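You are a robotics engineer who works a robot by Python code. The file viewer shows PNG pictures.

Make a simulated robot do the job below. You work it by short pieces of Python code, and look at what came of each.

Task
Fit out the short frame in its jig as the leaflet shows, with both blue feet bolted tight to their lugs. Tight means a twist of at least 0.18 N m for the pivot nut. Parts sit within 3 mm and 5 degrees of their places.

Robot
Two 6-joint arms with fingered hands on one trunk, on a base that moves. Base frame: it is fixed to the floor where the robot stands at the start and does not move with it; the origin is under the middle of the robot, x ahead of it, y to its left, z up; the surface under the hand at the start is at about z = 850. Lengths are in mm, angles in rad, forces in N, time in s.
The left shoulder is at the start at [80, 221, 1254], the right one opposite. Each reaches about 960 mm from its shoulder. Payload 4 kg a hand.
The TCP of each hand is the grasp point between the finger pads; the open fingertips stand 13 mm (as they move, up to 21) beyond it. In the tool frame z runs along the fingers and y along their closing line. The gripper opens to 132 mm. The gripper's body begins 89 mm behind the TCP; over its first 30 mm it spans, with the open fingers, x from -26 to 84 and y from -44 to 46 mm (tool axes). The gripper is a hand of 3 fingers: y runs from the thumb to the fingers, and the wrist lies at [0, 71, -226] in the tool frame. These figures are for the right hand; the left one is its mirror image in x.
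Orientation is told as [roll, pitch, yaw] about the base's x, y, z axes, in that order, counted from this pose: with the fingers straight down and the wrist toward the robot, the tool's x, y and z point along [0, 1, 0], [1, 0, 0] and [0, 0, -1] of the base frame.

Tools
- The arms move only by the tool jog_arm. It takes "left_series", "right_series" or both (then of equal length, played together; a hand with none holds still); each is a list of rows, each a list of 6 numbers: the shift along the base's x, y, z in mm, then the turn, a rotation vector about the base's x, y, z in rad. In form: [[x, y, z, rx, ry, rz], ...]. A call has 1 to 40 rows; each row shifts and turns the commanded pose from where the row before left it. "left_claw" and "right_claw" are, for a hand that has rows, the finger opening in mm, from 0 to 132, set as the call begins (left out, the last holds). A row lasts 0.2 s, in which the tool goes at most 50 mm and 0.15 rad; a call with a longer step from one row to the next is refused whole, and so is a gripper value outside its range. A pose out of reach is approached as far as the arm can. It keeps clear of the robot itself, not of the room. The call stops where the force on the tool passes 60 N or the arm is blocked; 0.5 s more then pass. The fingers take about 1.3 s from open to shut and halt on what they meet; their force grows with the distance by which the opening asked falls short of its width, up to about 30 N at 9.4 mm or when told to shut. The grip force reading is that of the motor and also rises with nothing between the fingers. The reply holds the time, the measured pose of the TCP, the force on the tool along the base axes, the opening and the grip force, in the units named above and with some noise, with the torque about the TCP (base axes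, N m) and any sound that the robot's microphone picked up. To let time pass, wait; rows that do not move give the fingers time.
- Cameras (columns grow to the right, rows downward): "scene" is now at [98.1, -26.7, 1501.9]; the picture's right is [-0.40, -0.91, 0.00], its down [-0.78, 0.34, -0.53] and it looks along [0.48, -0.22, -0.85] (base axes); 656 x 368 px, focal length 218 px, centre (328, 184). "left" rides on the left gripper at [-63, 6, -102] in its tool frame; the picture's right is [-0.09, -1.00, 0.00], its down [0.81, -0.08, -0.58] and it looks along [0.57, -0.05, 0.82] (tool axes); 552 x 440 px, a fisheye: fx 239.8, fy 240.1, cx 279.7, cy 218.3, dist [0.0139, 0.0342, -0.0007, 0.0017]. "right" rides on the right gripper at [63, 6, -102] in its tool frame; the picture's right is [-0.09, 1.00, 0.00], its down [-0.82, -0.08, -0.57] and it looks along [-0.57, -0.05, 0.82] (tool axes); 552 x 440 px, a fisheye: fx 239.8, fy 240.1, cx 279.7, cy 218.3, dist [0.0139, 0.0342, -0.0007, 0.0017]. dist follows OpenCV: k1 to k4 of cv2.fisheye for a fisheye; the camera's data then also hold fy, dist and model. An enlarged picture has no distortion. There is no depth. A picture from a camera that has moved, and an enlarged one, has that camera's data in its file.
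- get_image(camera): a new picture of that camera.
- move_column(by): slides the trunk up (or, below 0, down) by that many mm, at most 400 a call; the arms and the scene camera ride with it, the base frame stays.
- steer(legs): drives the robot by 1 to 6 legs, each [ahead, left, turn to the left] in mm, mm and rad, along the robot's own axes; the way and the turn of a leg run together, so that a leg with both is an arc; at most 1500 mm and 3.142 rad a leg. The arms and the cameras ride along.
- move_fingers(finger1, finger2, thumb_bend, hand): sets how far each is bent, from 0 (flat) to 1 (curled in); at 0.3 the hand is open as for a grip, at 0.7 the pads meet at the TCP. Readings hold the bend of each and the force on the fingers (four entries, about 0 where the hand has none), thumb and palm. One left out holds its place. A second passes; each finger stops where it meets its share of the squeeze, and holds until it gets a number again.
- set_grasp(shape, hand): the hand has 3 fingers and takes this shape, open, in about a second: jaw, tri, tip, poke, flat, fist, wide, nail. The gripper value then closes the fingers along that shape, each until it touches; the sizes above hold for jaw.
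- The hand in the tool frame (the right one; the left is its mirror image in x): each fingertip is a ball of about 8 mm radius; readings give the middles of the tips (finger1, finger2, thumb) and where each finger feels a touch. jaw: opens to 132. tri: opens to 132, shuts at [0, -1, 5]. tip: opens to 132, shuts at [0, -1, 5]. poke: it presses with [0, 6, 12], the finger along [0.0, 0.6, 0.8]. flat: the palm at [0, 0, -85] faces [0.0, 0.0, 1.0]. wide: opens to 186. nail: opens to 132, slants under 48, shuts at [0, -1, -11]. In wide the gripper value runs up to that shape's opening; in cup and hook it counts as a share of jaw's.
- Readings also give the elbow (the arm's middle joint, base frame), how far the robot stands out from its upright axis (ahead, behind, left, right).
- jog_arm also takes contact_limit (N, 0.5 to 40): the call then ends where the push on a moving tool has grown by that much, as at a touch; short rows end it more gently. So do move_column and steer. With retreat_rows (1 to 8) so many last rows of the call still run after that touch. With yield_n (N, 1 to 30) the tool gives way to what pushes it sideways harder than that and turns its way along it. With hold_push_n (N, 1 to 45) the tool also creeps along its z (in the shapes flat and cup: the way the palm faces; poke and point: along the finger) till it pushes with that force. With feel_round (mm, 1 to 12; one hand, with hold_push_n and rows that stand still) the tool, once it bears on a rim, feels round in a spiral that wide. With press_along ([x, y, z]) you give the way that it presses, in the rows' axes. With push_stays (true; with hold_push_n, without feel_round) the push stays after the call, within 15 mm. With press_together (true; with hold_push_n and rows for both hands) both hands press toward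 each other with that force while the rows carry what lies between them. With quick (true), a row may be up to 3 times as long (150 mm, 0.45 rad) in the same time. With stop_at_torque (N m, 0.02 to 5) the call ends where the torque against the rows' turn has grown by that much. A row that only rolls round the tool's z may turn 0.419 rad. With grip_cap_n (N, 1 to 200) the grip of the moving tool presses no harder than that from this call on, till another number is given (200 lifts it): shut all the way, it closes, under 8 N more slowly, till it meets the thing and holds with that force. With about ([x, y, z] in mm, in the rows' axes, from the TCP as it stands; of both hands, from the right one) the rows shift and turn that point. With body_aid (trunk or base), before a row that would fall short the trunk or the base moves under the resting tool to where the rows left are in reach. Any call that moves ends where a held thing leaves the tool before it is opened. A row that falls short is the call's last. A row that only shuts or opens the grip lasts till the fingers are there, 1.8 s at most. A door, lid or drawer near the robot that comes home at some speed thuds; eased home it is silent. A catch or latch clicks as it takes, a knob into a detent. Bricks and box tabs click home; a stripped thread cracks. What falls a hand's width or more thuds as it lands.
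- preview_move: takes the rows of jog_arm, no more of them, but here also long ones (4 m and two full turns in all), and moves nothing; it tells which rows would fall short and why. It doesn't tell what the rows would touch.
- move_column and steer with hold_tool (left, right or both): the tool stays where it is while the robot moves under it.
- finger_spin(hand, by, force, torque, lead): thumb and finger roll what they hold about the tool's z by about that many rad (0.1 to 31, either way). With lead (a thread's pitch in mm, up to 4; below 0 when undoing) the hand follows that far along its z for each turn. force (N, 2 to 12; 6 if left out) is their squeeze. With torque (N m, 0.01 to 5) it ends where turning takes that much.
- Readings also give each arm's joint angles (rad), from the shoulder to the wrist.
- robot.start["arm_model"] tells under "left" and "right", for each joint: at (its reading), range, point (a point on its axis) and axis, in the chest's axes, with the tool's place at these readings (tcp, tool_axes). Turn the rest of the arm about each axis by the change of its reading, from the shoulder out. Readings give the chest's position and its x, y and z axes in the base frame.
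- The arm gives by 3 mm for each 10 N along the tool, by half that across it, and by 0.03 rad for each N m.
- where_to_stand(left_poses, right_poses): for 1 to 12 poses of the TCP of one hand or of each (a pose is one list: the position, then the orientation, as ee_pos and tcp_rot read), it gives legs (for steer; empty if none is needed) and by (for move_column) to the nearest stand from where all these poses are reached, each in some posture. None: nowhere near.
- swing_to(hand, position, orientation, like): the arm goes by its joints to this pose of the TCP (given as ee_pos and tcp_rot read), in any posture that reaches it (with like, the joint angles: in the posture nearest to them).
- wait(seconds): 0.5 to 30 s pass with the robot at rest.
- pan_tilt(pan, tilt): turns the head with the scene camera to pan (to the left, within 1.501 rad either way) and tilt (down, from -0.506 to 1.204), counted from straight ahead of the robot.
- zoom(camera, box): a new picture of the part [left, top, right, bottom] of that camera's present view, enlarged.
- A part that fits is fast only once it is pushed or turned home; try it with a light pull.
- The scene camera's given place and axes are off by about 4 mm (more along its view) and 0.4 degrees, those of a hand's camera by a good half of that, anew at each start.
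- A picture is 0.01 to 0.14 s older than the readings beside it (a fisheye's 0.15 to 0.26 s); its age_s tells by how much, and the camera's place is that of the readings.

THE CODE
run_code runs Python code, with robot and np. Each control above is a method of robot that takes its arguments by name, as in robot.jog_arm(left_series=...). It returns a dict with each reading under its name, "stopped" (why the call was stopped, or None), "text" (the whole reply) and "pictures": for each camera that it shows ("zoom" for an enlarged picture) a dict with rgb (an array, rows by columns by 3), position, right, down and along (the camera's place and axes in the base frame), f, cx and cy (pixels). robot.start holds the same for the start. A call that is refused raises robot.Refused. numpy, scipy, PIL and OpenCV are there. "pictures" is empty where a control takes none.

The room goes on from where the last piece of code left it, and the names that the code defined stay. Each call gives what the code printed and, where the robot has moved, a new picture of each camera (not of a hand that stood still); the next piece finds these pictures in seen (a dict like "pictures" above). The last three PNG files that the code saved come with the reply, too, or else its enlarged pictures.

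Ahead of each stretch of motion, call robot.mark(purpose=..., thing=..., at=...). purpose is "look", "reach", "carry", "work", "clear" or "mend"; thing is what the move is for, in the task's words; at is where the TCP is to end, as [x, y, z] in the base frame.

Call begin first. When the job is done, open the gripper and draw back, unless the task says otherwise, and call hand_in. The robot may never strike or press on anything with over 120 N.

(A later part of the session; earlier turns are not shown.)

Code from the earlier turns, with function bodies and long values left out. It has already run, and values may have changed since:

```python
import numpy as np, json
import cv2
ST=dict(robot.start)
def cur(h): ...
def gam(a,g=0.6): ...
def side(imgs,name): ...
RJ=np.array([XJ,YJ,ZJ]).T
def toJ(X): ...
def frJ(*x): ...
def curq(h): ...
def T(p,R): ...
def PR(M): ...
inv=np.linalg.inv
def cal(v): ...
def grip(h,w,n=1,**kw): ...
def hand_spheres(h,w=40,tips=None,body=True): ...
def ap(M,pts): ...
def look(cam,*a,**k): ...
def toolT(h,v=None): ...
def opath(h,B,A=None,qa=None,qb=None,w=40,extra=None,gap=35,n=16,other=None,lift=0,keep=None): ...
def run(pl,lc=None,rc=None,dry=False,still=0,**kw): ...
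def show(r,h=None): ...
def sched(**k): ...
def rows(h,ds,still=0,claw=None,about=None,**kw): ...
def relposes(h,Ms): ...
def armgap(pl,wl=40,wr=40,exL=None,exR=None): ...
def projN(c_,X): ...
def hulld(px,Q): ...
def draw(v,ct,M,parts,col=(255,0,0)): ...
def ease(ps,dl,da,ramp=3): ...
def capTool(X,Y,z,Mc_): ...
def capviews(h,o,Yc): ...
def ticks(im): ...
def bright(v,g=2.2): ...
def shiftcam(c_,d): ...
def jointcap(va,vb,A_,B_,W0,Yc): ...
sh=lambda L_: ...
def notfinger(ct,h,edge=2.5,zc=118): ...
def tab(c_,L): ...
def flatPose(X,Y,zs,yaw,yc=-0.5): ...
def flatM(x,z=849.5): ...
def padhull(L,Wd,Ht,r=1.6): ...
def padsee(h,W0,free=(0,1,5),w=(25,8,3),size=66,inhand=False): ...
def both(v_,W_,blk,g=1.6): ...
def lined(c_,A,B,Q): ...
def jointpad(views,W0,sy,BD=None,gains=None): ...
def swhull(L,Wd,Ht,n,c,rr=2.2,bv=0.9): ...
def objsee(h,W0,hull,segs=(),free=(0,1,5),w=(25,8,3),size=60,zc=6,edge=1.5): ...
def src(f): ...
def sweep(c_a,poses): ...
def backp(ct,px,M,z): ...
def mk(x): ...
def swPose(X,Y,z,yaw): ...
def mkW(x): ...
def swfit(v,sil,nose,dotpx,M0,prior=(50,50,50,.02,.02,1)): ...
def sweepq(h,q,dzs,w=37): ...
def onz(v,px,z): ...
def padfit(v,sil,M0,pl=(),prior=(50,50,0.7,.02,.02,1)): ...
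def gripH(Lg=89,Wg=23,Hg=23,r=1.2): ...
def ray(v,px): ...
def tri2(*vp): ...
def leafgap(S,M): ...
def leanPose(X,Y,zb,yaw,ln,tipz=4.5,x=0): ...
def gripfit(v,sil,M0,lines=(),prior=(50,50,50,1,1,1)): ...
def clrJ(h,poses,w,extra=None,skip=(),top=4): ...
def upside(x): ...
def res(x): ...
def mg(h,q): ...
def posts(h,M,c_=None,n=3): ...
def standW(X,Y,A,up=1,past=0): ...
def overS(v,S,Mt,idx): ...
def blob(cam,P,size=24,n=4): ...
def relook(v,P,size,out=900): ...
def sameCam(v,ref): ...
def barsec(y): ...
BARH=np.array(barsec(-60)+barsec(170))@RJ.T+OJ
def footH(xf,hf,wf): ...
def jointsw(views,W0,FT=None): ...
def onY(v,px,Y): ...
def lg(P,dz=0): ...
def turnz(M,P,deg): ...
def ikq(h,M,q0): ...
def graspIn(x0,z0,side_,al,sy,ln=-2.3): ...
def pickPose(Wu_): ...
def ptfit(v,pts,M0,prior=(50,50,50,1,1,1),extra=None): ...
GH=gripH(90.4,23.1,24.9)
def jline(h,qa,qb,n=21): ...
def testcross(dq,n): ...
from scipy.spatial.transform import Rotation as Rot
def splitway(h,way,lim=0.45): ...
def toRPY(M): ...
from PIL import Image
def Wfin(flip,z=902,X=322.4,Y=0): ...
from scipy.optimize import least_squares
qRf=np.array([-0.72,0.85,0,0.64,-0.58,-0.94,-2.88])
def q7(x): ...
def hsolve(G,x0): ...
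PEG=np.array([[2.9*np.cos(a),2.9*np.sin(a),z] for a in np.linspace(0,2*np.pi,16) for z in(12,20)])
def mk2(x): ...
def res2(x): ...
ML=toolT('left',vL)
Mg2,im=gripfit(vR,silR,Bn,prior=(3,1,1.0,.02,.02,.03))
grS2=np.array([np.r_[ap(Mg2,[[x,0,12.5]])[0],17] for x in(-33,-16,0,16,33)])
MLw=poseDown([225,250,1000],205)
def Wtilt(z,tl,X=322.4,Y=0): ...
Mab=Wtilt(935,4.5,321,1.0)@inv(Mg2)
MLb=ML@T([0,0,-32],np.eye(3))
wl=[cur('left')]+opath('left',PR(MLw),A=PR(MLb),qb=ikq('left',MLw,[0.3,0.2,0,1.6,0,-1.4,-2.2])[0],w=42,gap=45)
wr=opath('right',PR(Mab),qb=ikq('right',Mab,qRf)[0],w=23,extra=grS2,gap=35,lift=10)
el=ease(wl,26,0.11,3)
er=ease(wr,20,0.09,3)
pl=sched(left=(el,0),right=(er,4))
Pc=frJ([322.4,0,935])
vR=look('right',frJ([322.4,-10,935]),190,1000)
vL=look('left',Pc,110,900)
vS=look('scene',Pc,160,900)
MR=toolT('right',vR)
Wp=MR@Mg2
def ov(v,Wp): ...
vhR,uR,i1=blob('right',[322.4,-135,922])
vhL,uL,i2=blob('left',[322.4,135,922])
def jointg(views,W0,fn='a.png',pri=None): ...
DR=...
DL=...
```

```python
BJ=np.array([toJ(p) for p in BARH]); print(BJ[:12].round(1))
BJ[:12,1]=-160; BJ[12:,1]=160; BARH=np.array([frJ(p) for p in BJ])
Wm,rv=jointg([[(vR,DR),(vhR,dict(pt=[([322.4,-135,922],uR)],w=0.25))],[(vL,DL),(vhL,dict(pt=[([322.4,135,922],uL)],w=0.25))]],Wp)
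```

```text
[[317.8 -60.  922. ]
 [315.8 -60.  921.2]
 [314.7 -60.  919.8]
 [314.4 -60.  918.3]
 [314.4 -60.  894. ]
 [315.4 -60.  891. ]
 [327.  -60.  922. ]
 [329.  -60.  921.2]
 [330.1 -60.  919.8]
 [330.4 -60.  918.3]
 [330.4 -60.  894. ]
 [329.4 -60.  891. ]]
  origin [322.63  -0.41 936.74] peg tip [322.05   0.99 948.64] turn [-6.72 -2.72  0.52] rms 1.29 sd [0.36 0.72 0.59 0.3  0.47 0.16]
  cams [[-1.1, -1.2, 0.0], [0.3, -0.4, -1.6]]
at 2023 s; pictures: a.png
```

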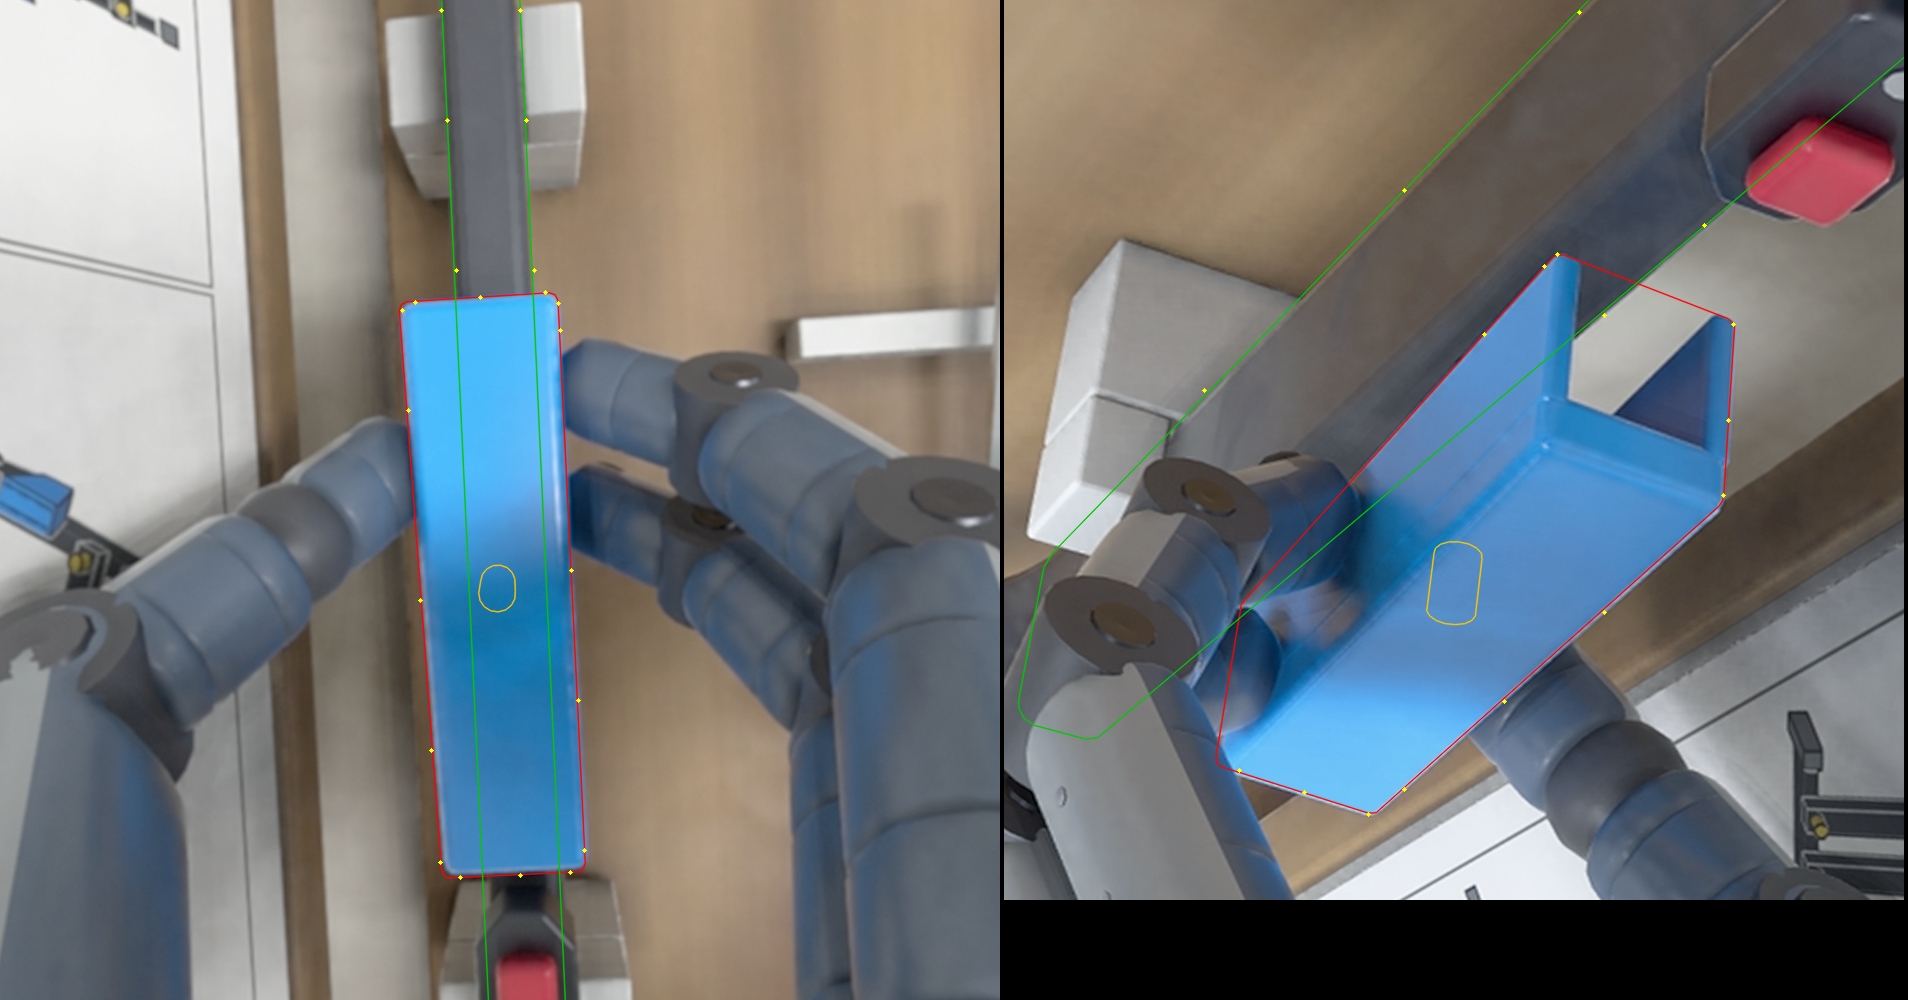

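```python
MR=toolT('right',vR); Mg2=inv(MR)@T(-RJ@[-1.1,-1.2,0],np.eye(3))@Wm
peg=ap(Wm,[[0,0,12.]])[0]
tot=np.array([0.1,-1.0,-(948.64-925.0)]); rot=np.radians([4.7,0.3,-0.5])
n=10; wts=np.array([1.6,1.6,1.4,1.2,1,1,.8,.6,.5,.3]); wts/=wts.sum(); wz=np.array([1,1.1,1.1,1,1,1,1,1,1,0.8]); wz/=wz.sum(); wxy=np.array([.5,.5]+[0]*8)
ds=[np.r_[tot[:2]*wxy[i],tot[2]*wz[i],rot[0]*wts[i],rot[1:]*wxy[i]] for i in range(n)]
robot.mark(purpose='carry',thing='blue grip onto the top bar',at=np.round(cur('right')[0]+RJ@tot).tolist())
r=rows('right',ds,still=2,about=peg,contact_limit=2.5); print(r['right_fingertips'],r['right_finger forces'])
```

```text
t=2025.8 stop=stopped in row 10 (right hand): the force on the tool changed by as much as was asked; the commanded pose now lies on the row's line, as far along as the tool got
 right J[321.5, -16.7, 936.8] F(J)[-0.7, 0.3, -0.5] T(J)[0.03, -0.02, 0.01] w 18.3 gf 9.5 q [-0.74, 0.76, 0.83, -0.64, -0.97, -2.93]
  >> stops so far: 1 | stopped in row 10 (right hand): the force on the tool changed by as much as was asked; the commanded pose now lies on the row's line, as far along as the tool got
[[12.0, 16.8, 5.9], [-12.0, 17.1, 6.4], [-0.5, -18.3, 3.8]] [5.4, 5.1, 0.0, 0.1, 10.6, 0.1]
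at 2026 s; pictures: scene, right
```

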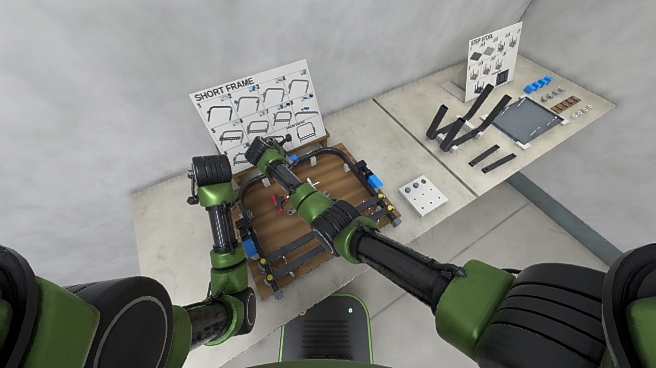

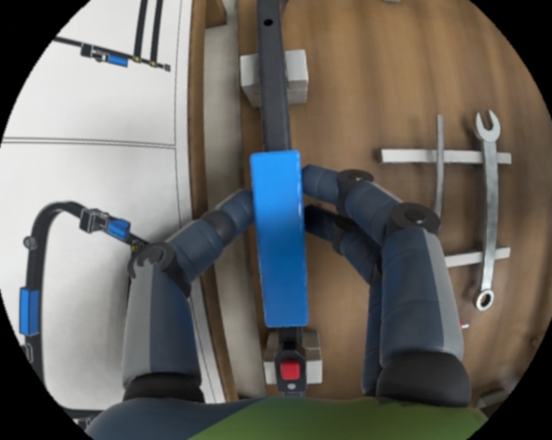

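```python
vR=look('right',frJ([322.4,-10,925]),190,1000); vL=look('left',frJ([326,0,928]),125,900); vS=look('scene',frJ([322.4,0,925]),160,900)
MR=toolT('right',vR); Wp=T(RJ@[-1.1,-1.2,0],np.eye(3))@MR@Mg2
print(toJ(Wp[:3,3]).round(1),np.degrees(Rot.from_matrix(RJ.T@Wp[:3,:3]@Wfin(1)[:3,:3].T@RJ).as_rotvec()).round(1))
side([ov(vR,MR@Mg2),ov(vL,Wp)],'a.png')
v2=look('left',frJ([365,0,965]),110,800); v3=look('right',frJ([368,0,965]),110,800); side([gam(v2['rgb'],0.7),gam(v3['rgb'],0.8)],'b.png')
```

```text
[322.3  -0.2 918.8] [-2.5 -2.4  0. ]
at 2026 s; pictures: a.png, b.png
```

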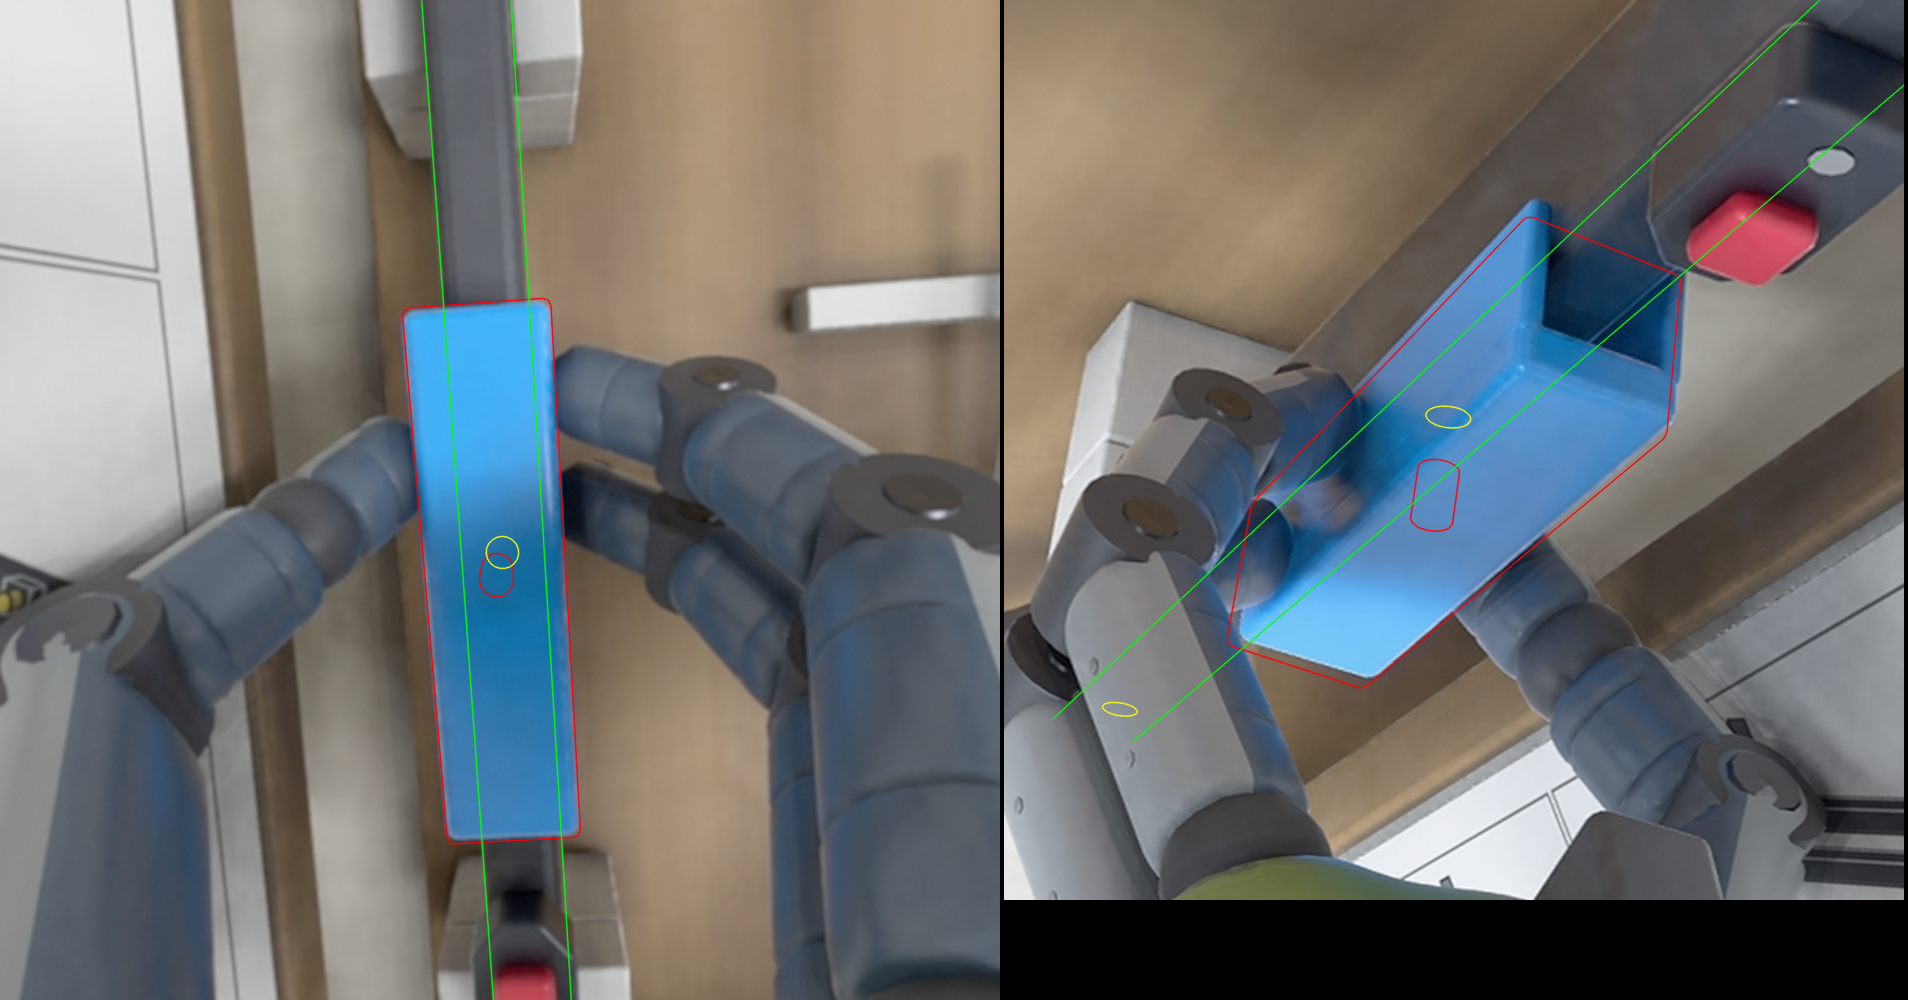

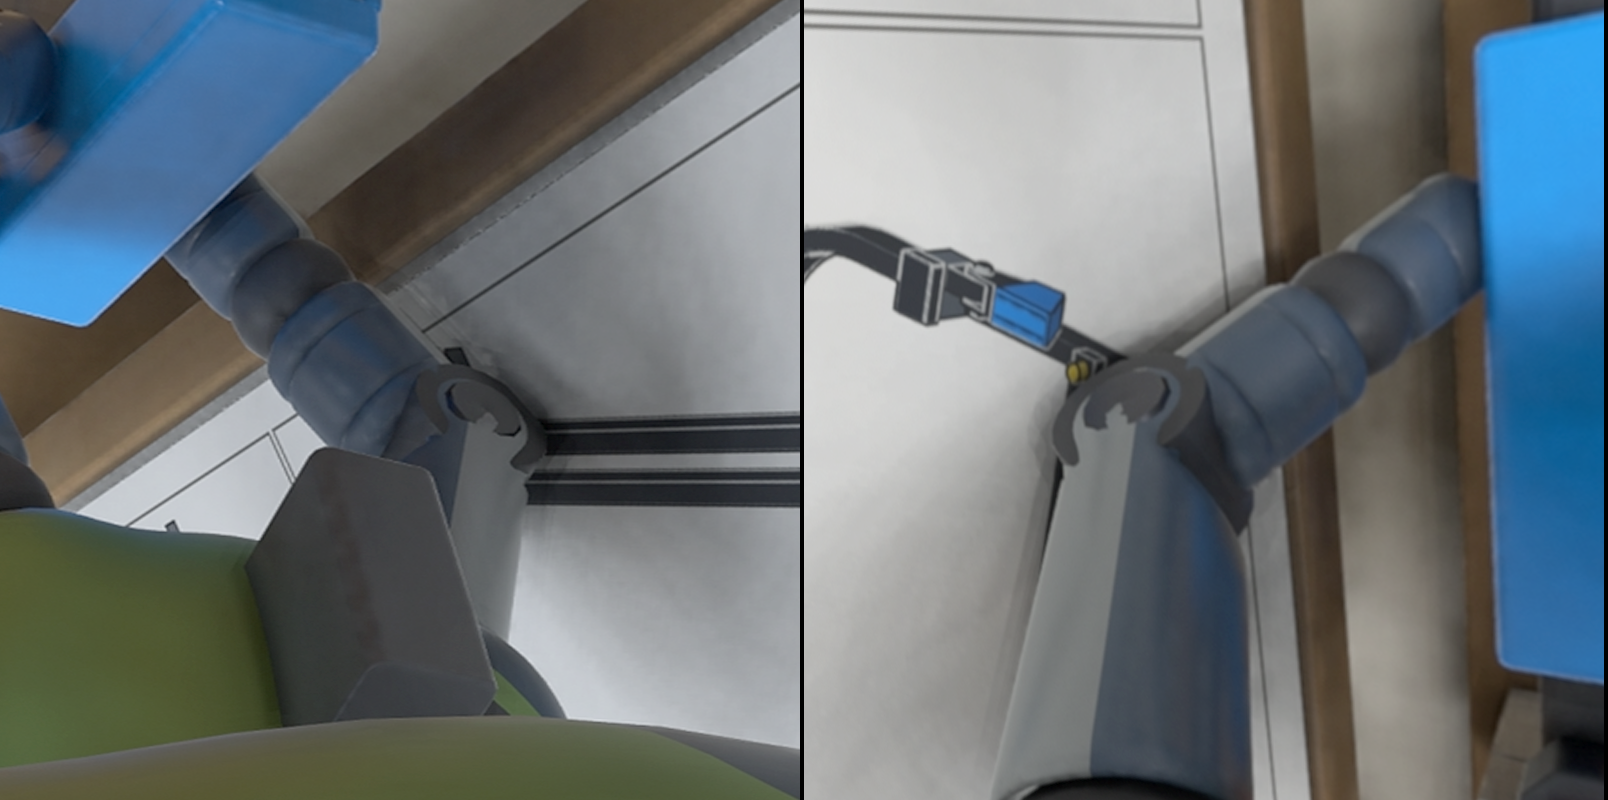

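```python
print(r['text'][:1500])
Sx=hand_spheres('right',21,tips=ST['right_fingertips']); print('leaf gap',leafgap(Sx,MR))
vL2=look('left',frJ([322.4,45,928]),44,900,n=4); vR2=look('right',frJ([322.4,-47,930]),44,900,n=4)
side([gam(vL2['rgb'],0.55),gam(vR2['rgb'],0.6)],'a.png')
```

```text
time_s: 2025.8
left_ee_pos: [706.0, -25.0, 1000.8]
left_tcp_rot: [-0.003, 0.003, -2.847]
left_contact_force: [-0.2, 0.5, 0.4]
left_torque: [0.01, 0.02, 0.01]
left_width: 42.7
left_finger_force: 0.1
left_shape: jaw
left_bend: [0.57, 0.57, 0.57]
left_finger forces: [0.0, 0.1, 0.0, 0.0, 0.0, 0.0]
left_fingertips: [[-11.8, 29.7, 5.0], [12.6, 29.8, 4.2], [0.2, -30.3, 3.2]]
left_joint angles: [0.147, 0.016, 0.0, 2.25, -0.503, -1.723, -2.536]
left_elbow: [387.0, 96.5, 1038.4]
right_ee_pos: [761.6, -303.9, 936.8]
right_tcp_rot: [0.511, 0.024, 3.01]
right_contact_force: [-0.6, 0.4, -0.5]
right_torque: [0.03, -0.02, 0.01]
right_width: 18.3
right_finger_force: 9.5
right_shape: jaw
right_bend: [0.65, 0.65, 0.64]
right_finger forces: [5.4, 5.1, 0.0, 0.1, 10.6, 0.1]
right_fingertips: [[12.0, 16.8, 5.9], [-12.0, 17.1, 6.4], [-0.5, -18.3, 3.8]]
right_touch: [[11.8, 11.5, 5.2], [-11.3, 10.9, 6.6], [0.0, -12.5, 3.8]]
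right_joint angles: [-0.738, 0.756, 0.0, 0.833, -0.644, -0.97, -2.93]
right_elbow: [357.8, -205.9, 1166.3]
right joints allow a turn about the tool's z of: [0.698, 0.0]
trunk travel left (down, up): [-664.0, 176.0]
robot x, y, heading: [146.2, -2.1, -0.682]
stands out: [716.0, 290.0, 393.0, 320.0]
chest position: [151.1, -2.0, 1412.1]
chest axes: [[0.7808, -0.6248, -0.0024], [0.6248, 0.7808, -0.0013], [0.0027, -0.0005, 1.0]]
head pan, tilt: [0.0, 1.009]
stops so far: 1
stopped in row 10 (right hand): the force on the tool changed by as much as was asked; the commanded pose now lie
leaf gap (5.0, 33)
at 2026 s; pictures: a.png
```

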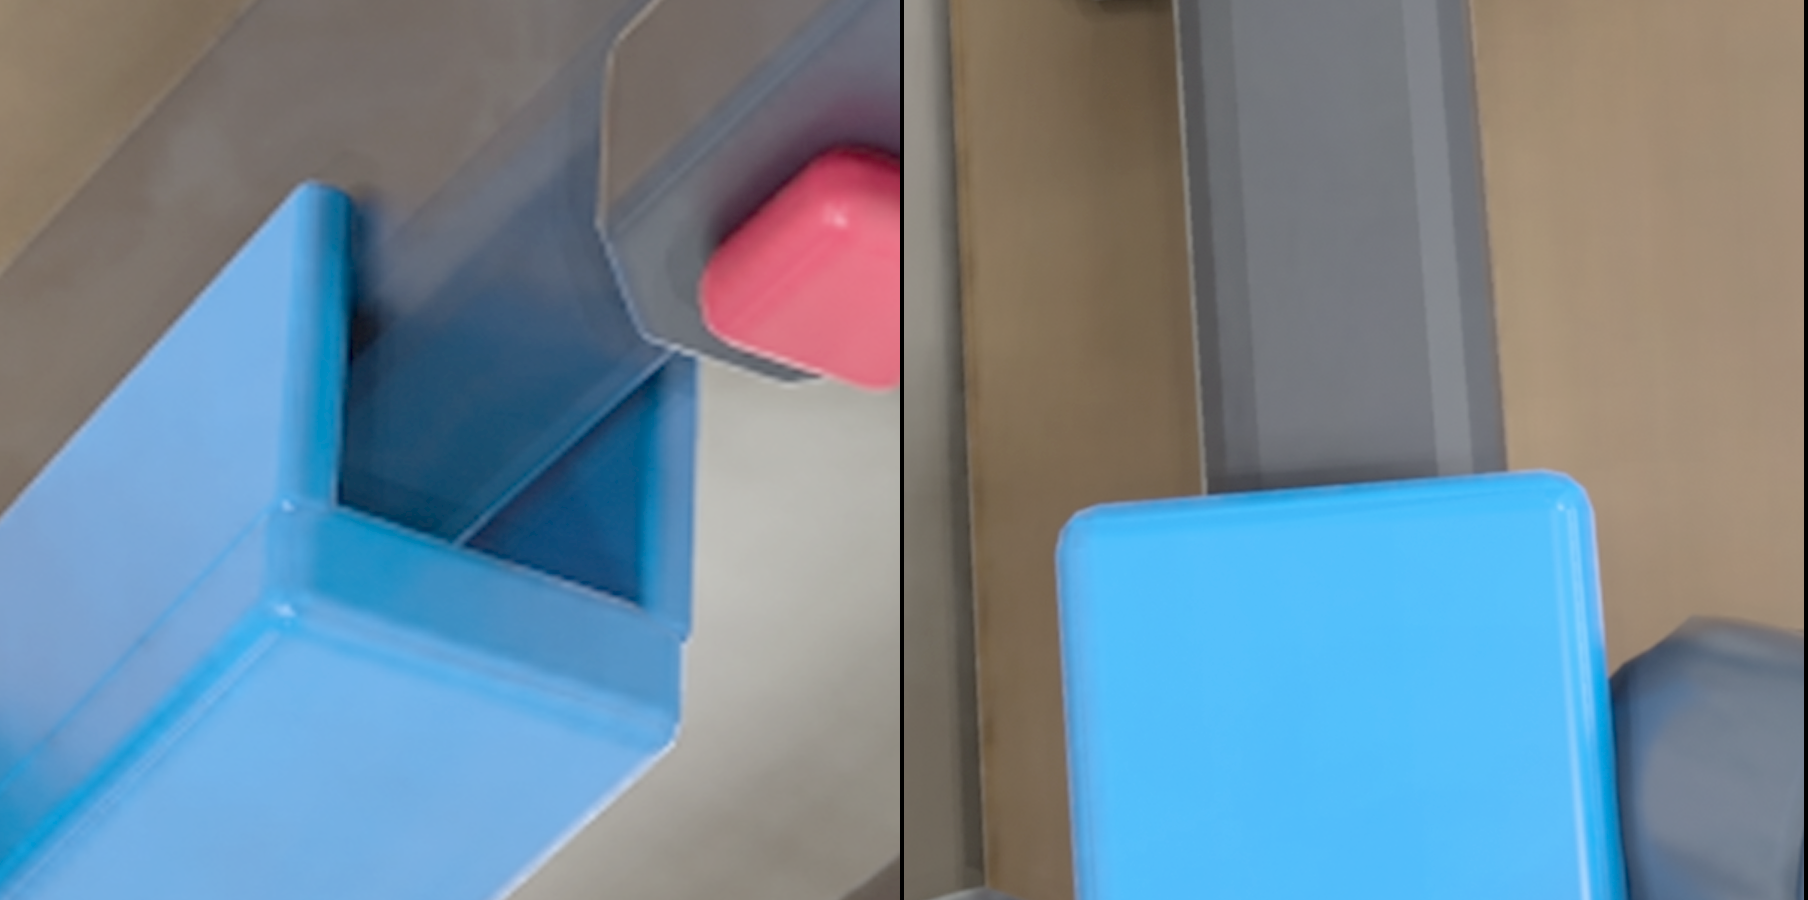

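```python
robot.mark(purpose='work',thing='blue grip onto the top bar',at=np.round(cur('right')[0]+[0,0,-9]).tolist())
for k in range(4):
    r=rows('right',[[0,0,-0.75]]*2,still=2); F=RJ.T@np.array(r['right_contact_force']); print('   ',r['right_finger forces'],r['right_touch'])
    if np.linalg.norm(F)>2: break
```

```text
t=2026.8 stop=None
 right J[321.5, -17.3, 935.7] F(J)[-1.2, 0.2, 0.4] T(J)[-0.01, -0.07, 0.01] w 18.3 gf 9.9 q [-0.74, 0.76, 0.83, -0.65, -0.97, -2.93]
  >> stops so far: 1
    [5.5, 5.0, 0.0, 0.0, 11.2, 0.0] [[11.8, 11.2, 5.4], [-11.8, 10.8, 5.4], [-0.2, -11.3, 4.1]]
t=2027.9 stop=None
 right J[322.3, -16.7, 934.3] F(J)[-2.0, -1.7, 1.6] T(J)[0.08, -0.17, 0.03] w 18.3 gf 10.0 q [-0.74, 0.75, 0.83, -0.64, -0.96, -2.93]
  >> stops so far: 1
    [4.9, 5.2, 0.0, 0.0, 12.6, 0.0] [[12.2, 12.4, 4.9], [-11.2, 10.4, 6.5], [-0.2, -10.7, 4.2]]
at 2028 s; pictures: scene
```

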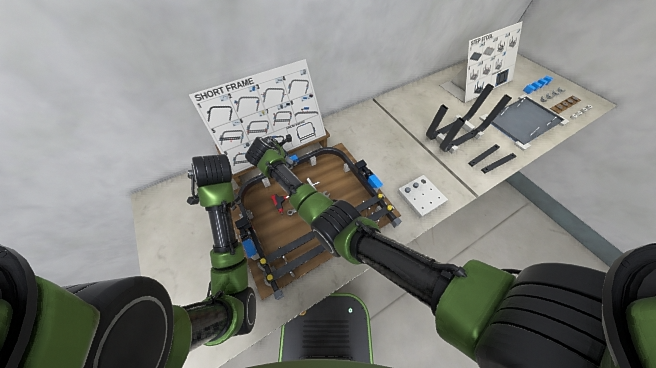

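```python
print(ST['right_bend'])
robot.mark(purpose='clear',thing='blue grip (let it settle astride the bar)',at=np.round(cur('right')[0]).tolist())
r=show(robot.move_fingers(hand='right',finger1=0.60,finger2=0.60,thumb_bend=0.632),'right'); print(r['right_fingertips'],r['right_finger forces'],r['right_bend'],[l for l in r['text'].split('\n') if 'sound' in l])
vR=look('right',frJ([322.4,-10,920]),190,1000); vL=look('left',frJ([324,0,920]),125,900)
side([ov(vR,Wfin(1,910)),ov(vL,Wfin(1,910))],'a.png')
```

```text
[0.65, 0.65, 0.64]
t=2029.3 stop=None
 right J[322.3, -17.3, 933.6] F(J)[-0.0, 0.2, 0.4] T(J)[-0.03, 0.01, 0.0] w 31.0 gf 0.0 q [-0.74, 0.76, 0.82, -0.64, -0.97, -2.93]
  >> stops so far: 1
[[12.7, 23.9, 4.6], [-11.8, 23.9, 6.4], [0.0, -21.7, 4.0]] [0.0, 0.0, 0.0, 0.1, 0.0, 0.1] [0.61, 0.6, 0.62] []
at 2029 s; pictures: scene, right, a.png
```

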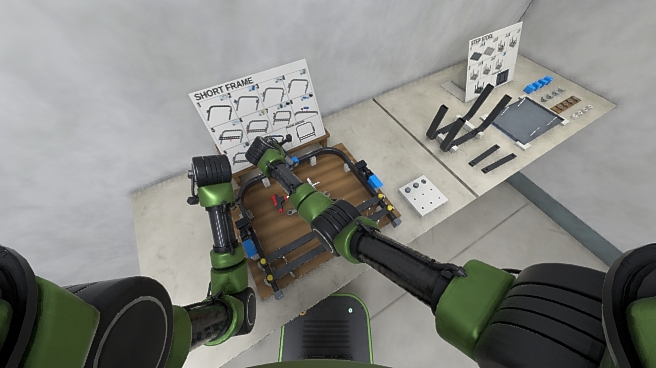

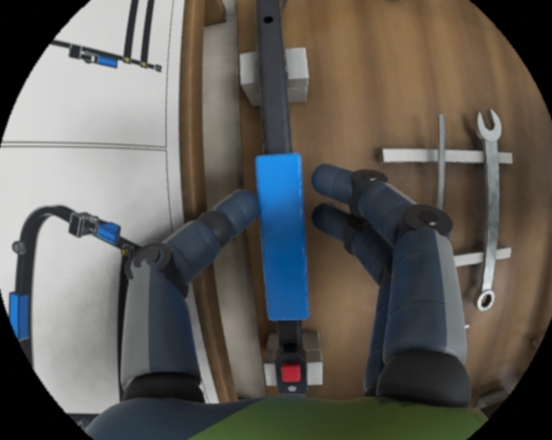

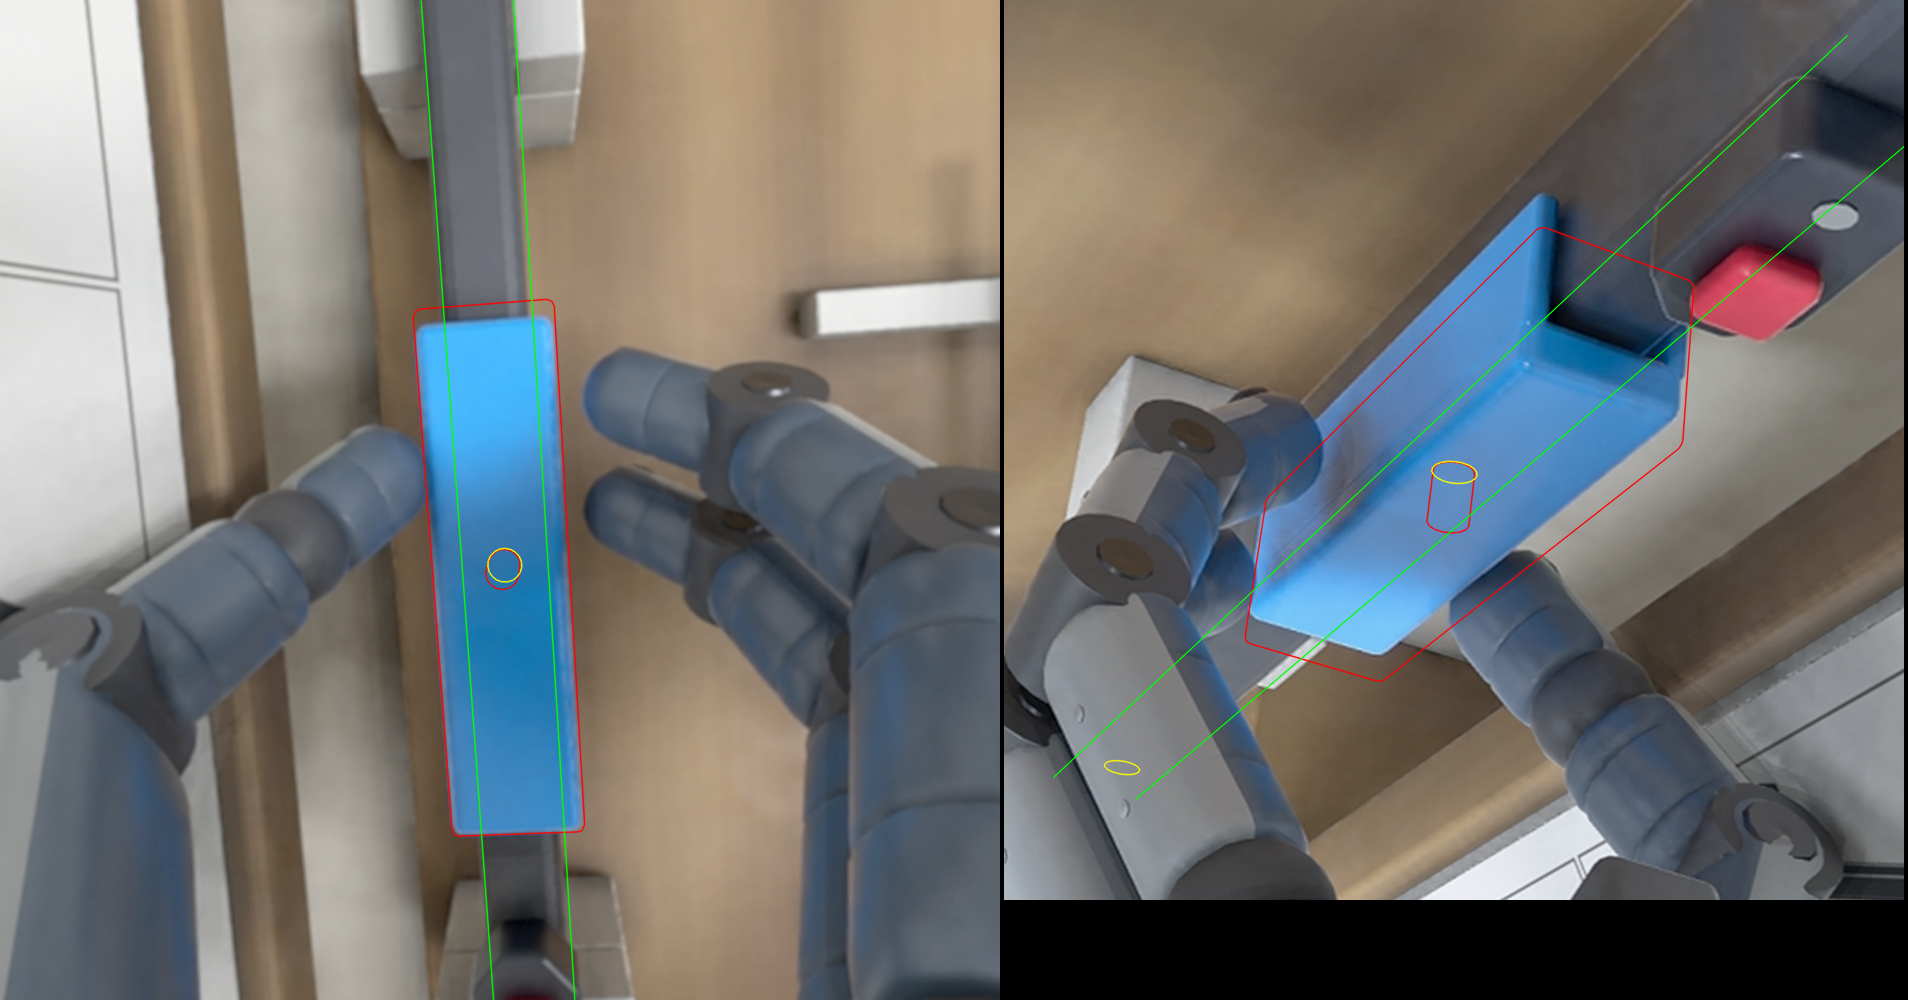

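```python
vhR,uR,i1=blob('right',[322.4,-135,922])
DR=dict(sil=[(417,335),(423,440),(437,620),(452,822),(470,834),(520,832),(570,830),(583,812),(575,700),(564,520),(552,330),(540,317),(480,321),(430,324)],bar=[(421,10),(431,150),(442,300),(512,10),(521,150),(530,300),(483,850),(562,850)])
DL=dict(sil=[(538,193),(525,204),(440,290),(340,393),(677,405),(660,428),(560,508),(470,582),(385,650),(370,653),(300,633),(258,619)],bar=[(680,15),(560,130),(330,360)])
Wm,rv=jointg([[(vR,DR),(vhR,dict(pt=[([322.4,-135,922],uR)],w=0.25))],[(vL,DL),(vhL,dict(pt=[([322.4,135,922],uL)],w=0.25))]],Wfin(1,906))
vL2=look('left',frJ([322.4,45,920]),44,900,n=4); Image.fromarray(gam(vL2['rgb'],0.55)).save('b.png')
```

```text
origin [322.28  -0.04 905.58] peg tip [322.3    0.04 917.58] turn [-0.35  0.07  0.22] rms 1.33 sd [0.26 0.52 0.53 0.27 0.57 0.14]
  cams [[-0.4, -1.9, -0.6], [0.4, -1.7, -0.6]]
at 2029 s; pictures: a.png, b.png
```

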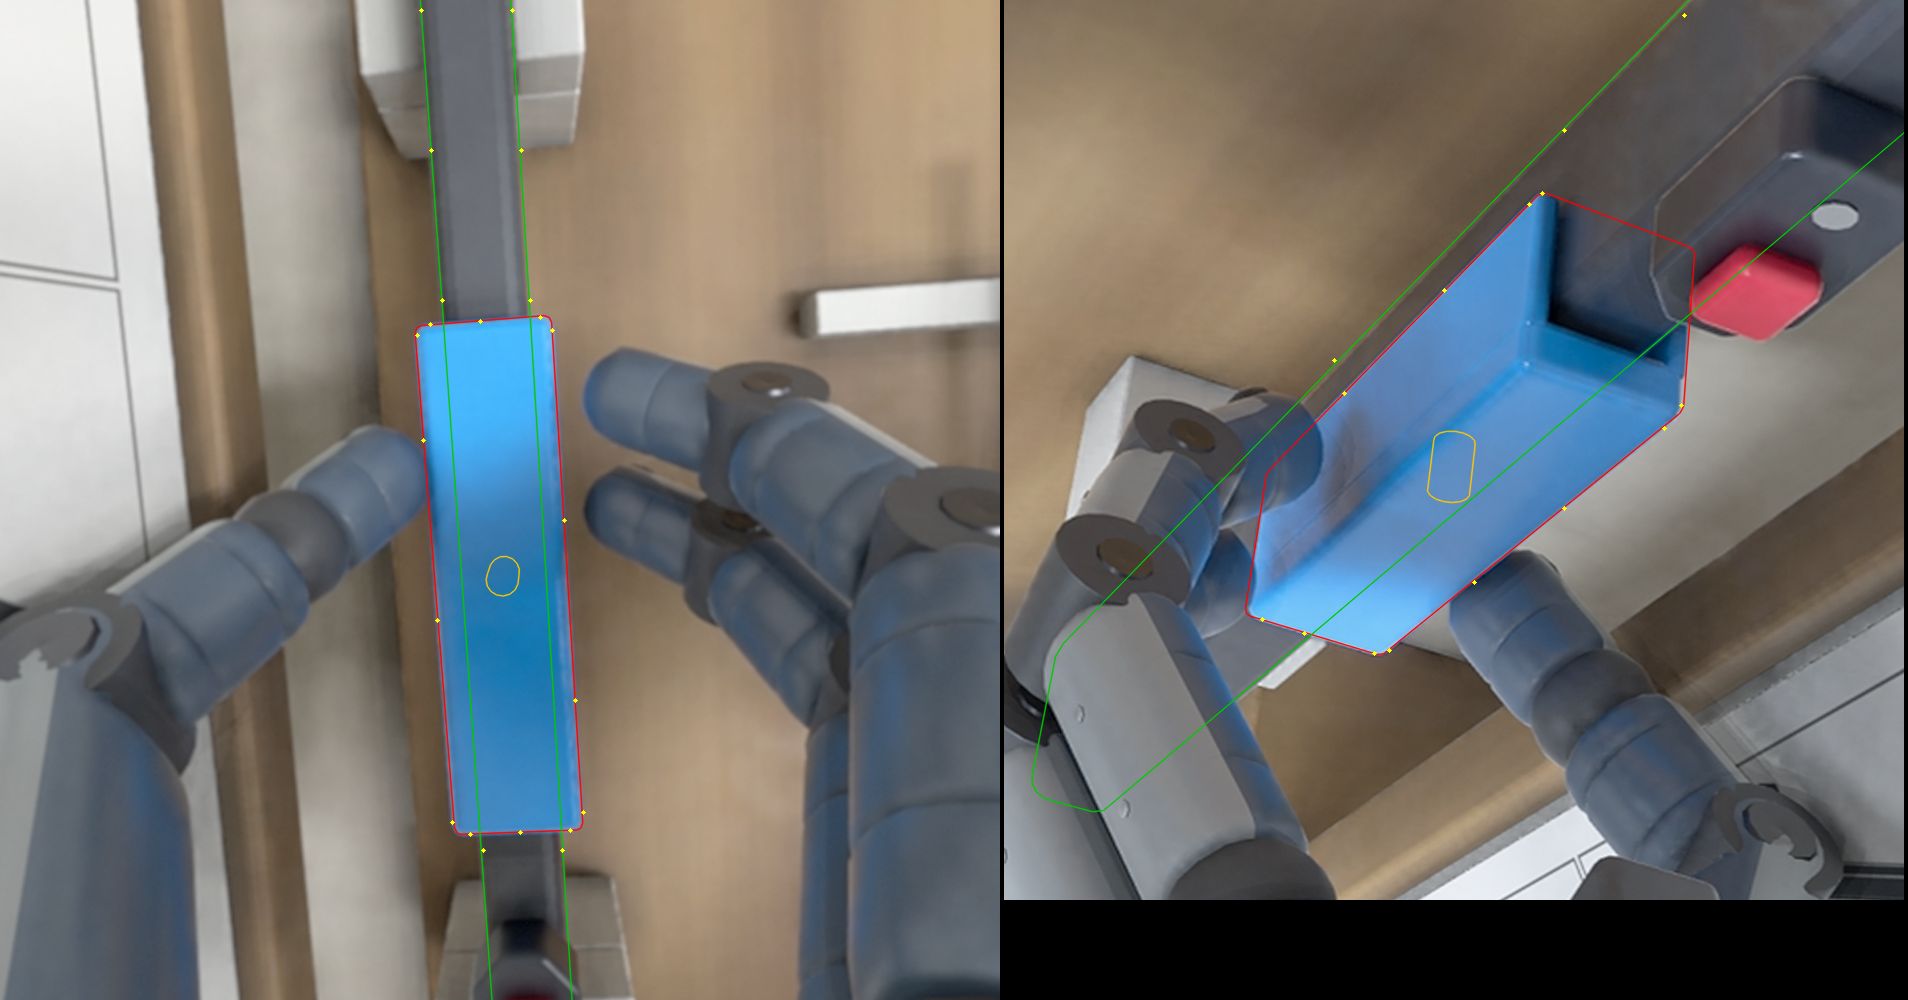

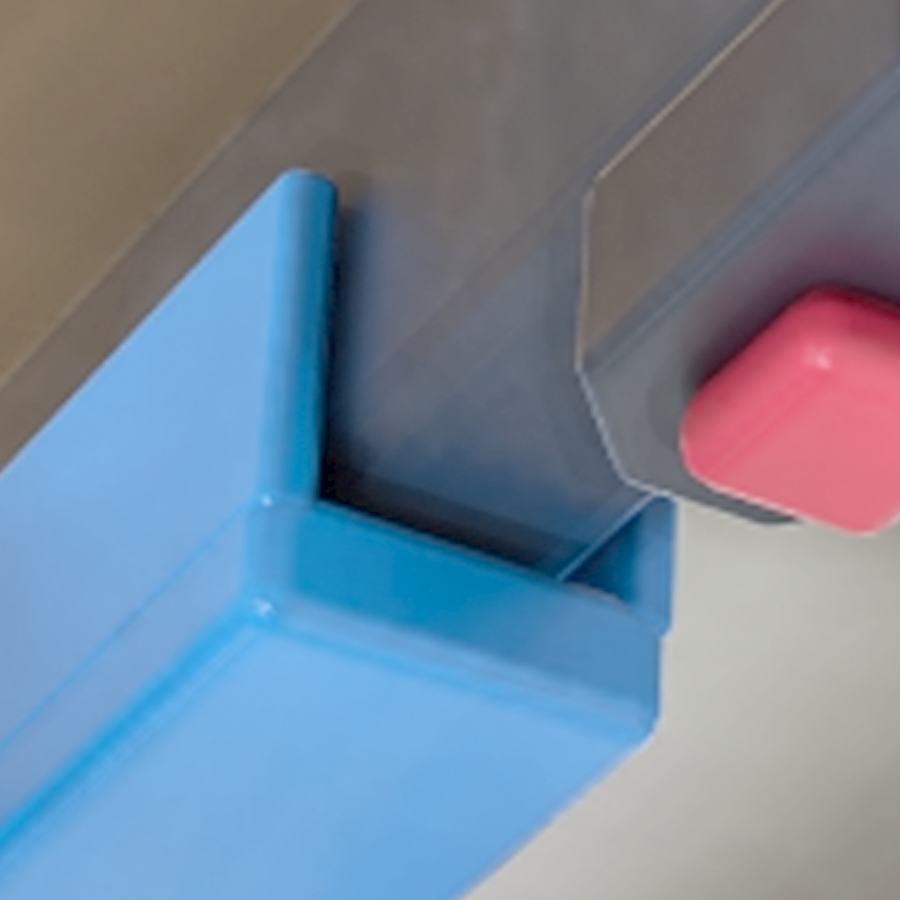

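```python
MR=toolT('right',vR); off=RJ@np.array([-0.4,-1.9,-0.6]); MRc=T(off,np.eye(3))@MR
Sx=hand_spheres('right',21,tips=ST['right_fingertips']); print('leaf gap now',leafgap(Sx,MR),'tips in part',ap(inv(Wm)@MRc,np.array(ST['right_fingertips'])).round(1).tolist())
tp=np.array([[12,17.5,5.7],[-12,17.5,6.0],[0,-18.3,3.9]]); Sg=hand_spheres('right',21,tips=tp); So=hand_spheres('right',30,tips=ST['right_fingertips'])
for al in(24,27,30):
  for z0,ln in((17,5),(17,8),(17,11)):
    G=graspIn(0,z0,1,al,1,ln); M=T(-off,np.eye(3))@Wm@G; M2=T([0,0,-5.5],np.eye(3))@M
    print(al,z0,ln,'margin',ikq('right',M,curq('right'))[1],ikq('right',M2,curq('right'))[1],'leaf open',leafgap(So,M),'home',leafgap(Sg,M2),ap(G,tp)[:,[0,2]].round(1).tolist())
```

```text
leaf gap now (0.6, 33) tips in part [[-32.4, 24.0, 29.1], [-11.8, 23.8, 15.8], [-20.7, -21.7, 24.6]]
24 17 5 margin 0.08 0.09 leaf open (0.8, 34) home (0.5, 35) [[-12.0, 19.5], [9.8, 9.4], [0.9, 19.1]]
24 17 8 margin 0.07 0.08 leaf open (2.9, 33) home (2.9, 35) [[-12.4, 18.6], [9.4, 8.6], [1.3, 19.9]]
24 17 11 margin 0.07 0.08 leaf open (4.6, 33) home (5.3, 34) [[-12.8, 17.8], [9.0, 7.8], [1.7, 20.8]]
27 17 5 margin 0.1 0.12 leaf open (0.4, 34) home (0.1, 35) [[-11.9, 20.1], [9.4, 8.9], [1.0, 19.0]]
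27 17 8 margin 0.1 0.11 leaf open (2.6, 34) home (2.5, 35) [[-12.3, 19.3], [8.9, 8.1], [1.5, 19.8]]
27 17 11 margin 0.09 0.11 leaf open (4.4, 33) home (4.9, 35) [[-12.7, 18.5], [8.5, 7.3], [1.9, 20.7]]
30 17 5 margin 0.13 0.15 leaf open (0.1, 34) home (-0.3, 35) [[-11.7, 20.7], [8.9, 8.4], [1.1, 19.0]]
30 17 8 margin 0.12 0.14 leaf open (2.2, 34) home (2.1, 35) [[-12.2, 19.9], [8.5, 7.7], [1.6, 19.8]]
30 17 11 margin 0.11 0.13 leaf open (4.3, 33) home (4.5, 35) [[-12.6, 19.1], [8.0, 6.9], [2.1, 20.6]]
at 2029 s; pictures: none, as the robot has not moved
```

```python
G=graspIn(0,17,1,26,1,8); Mt=T(-off,np.eye(3))@Wm@G
d=inv(MR)@Mt; print((RJ.T@(Mt[:3,3]-MR[:3,3])).round(1),np.degrees(Rot.from_matrix(d[:3,:3]).as_rotvec()).round(1))
ps=ease(relposes('right',[Mt]),6,0.03,2)
print([leafgap(So,T(*p))[0] for p in ps])
robot.mark(purpose='reach',thing='blue grip (pinch at its middle)',at=Mt[:3,3].round().tolist())
r=run({'right':ps},still=2,contact_limit=3)
MR=toolT('right'); print('tips in part',ap(inv(Wm)@T(off,np.eye(3))@MR,np.array(ST['right_fingertips'])).round(1).tolist(),ST['right_finger forces'])
vR=look('right',frJ([322.4,0,920]),150,900); vL=look('left',frJ([324,0,920]),125,900)
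side([ov(vR,T(-off,np.eye(3))@Wm),ov(vL,Wm)],'a.png')
```

```text
[-0.9 20.8 -6.7] [ 6.7 -2.7 -0.1]
[0.7, 0.9, 1.1, 1.5, 2.0, 2.5, 2.7, 2.9]
 right: 7 rows, ik err 0.0000, margins [1.11 1.13 0.76 2.22 1.05 0.08], end q [-0.75  0.67  0.    0.94 -0.62 -0.88 -2.92], elbow zmin 1142
t=2031.6 stop=None
 right J[320.4, 3.4, 926.7] F(J)[0.5, -1.2, -0.7] T(J)[0.05, 0.02, 0.03] w 32.1 gf 0.4 q [-0.75, 0.66, 0.96, -0.62, -0.9, -2.92]
  >> stops so far: 1
  right J [320.4   3.4 926.7]  miss(J) [-1.1 -0.1 -0.2] rot miss [ 2.  1. -2.]
tips in part [[-13.1, 26.1, 17.8], [8.6, 25.1, 7.7], [1.0, -20.1, 19.8]] [0.0, 0.1, 0.0, 0.1, 0.2, 0.0]
at 2032 s; pictures: scene, right, a.png
```

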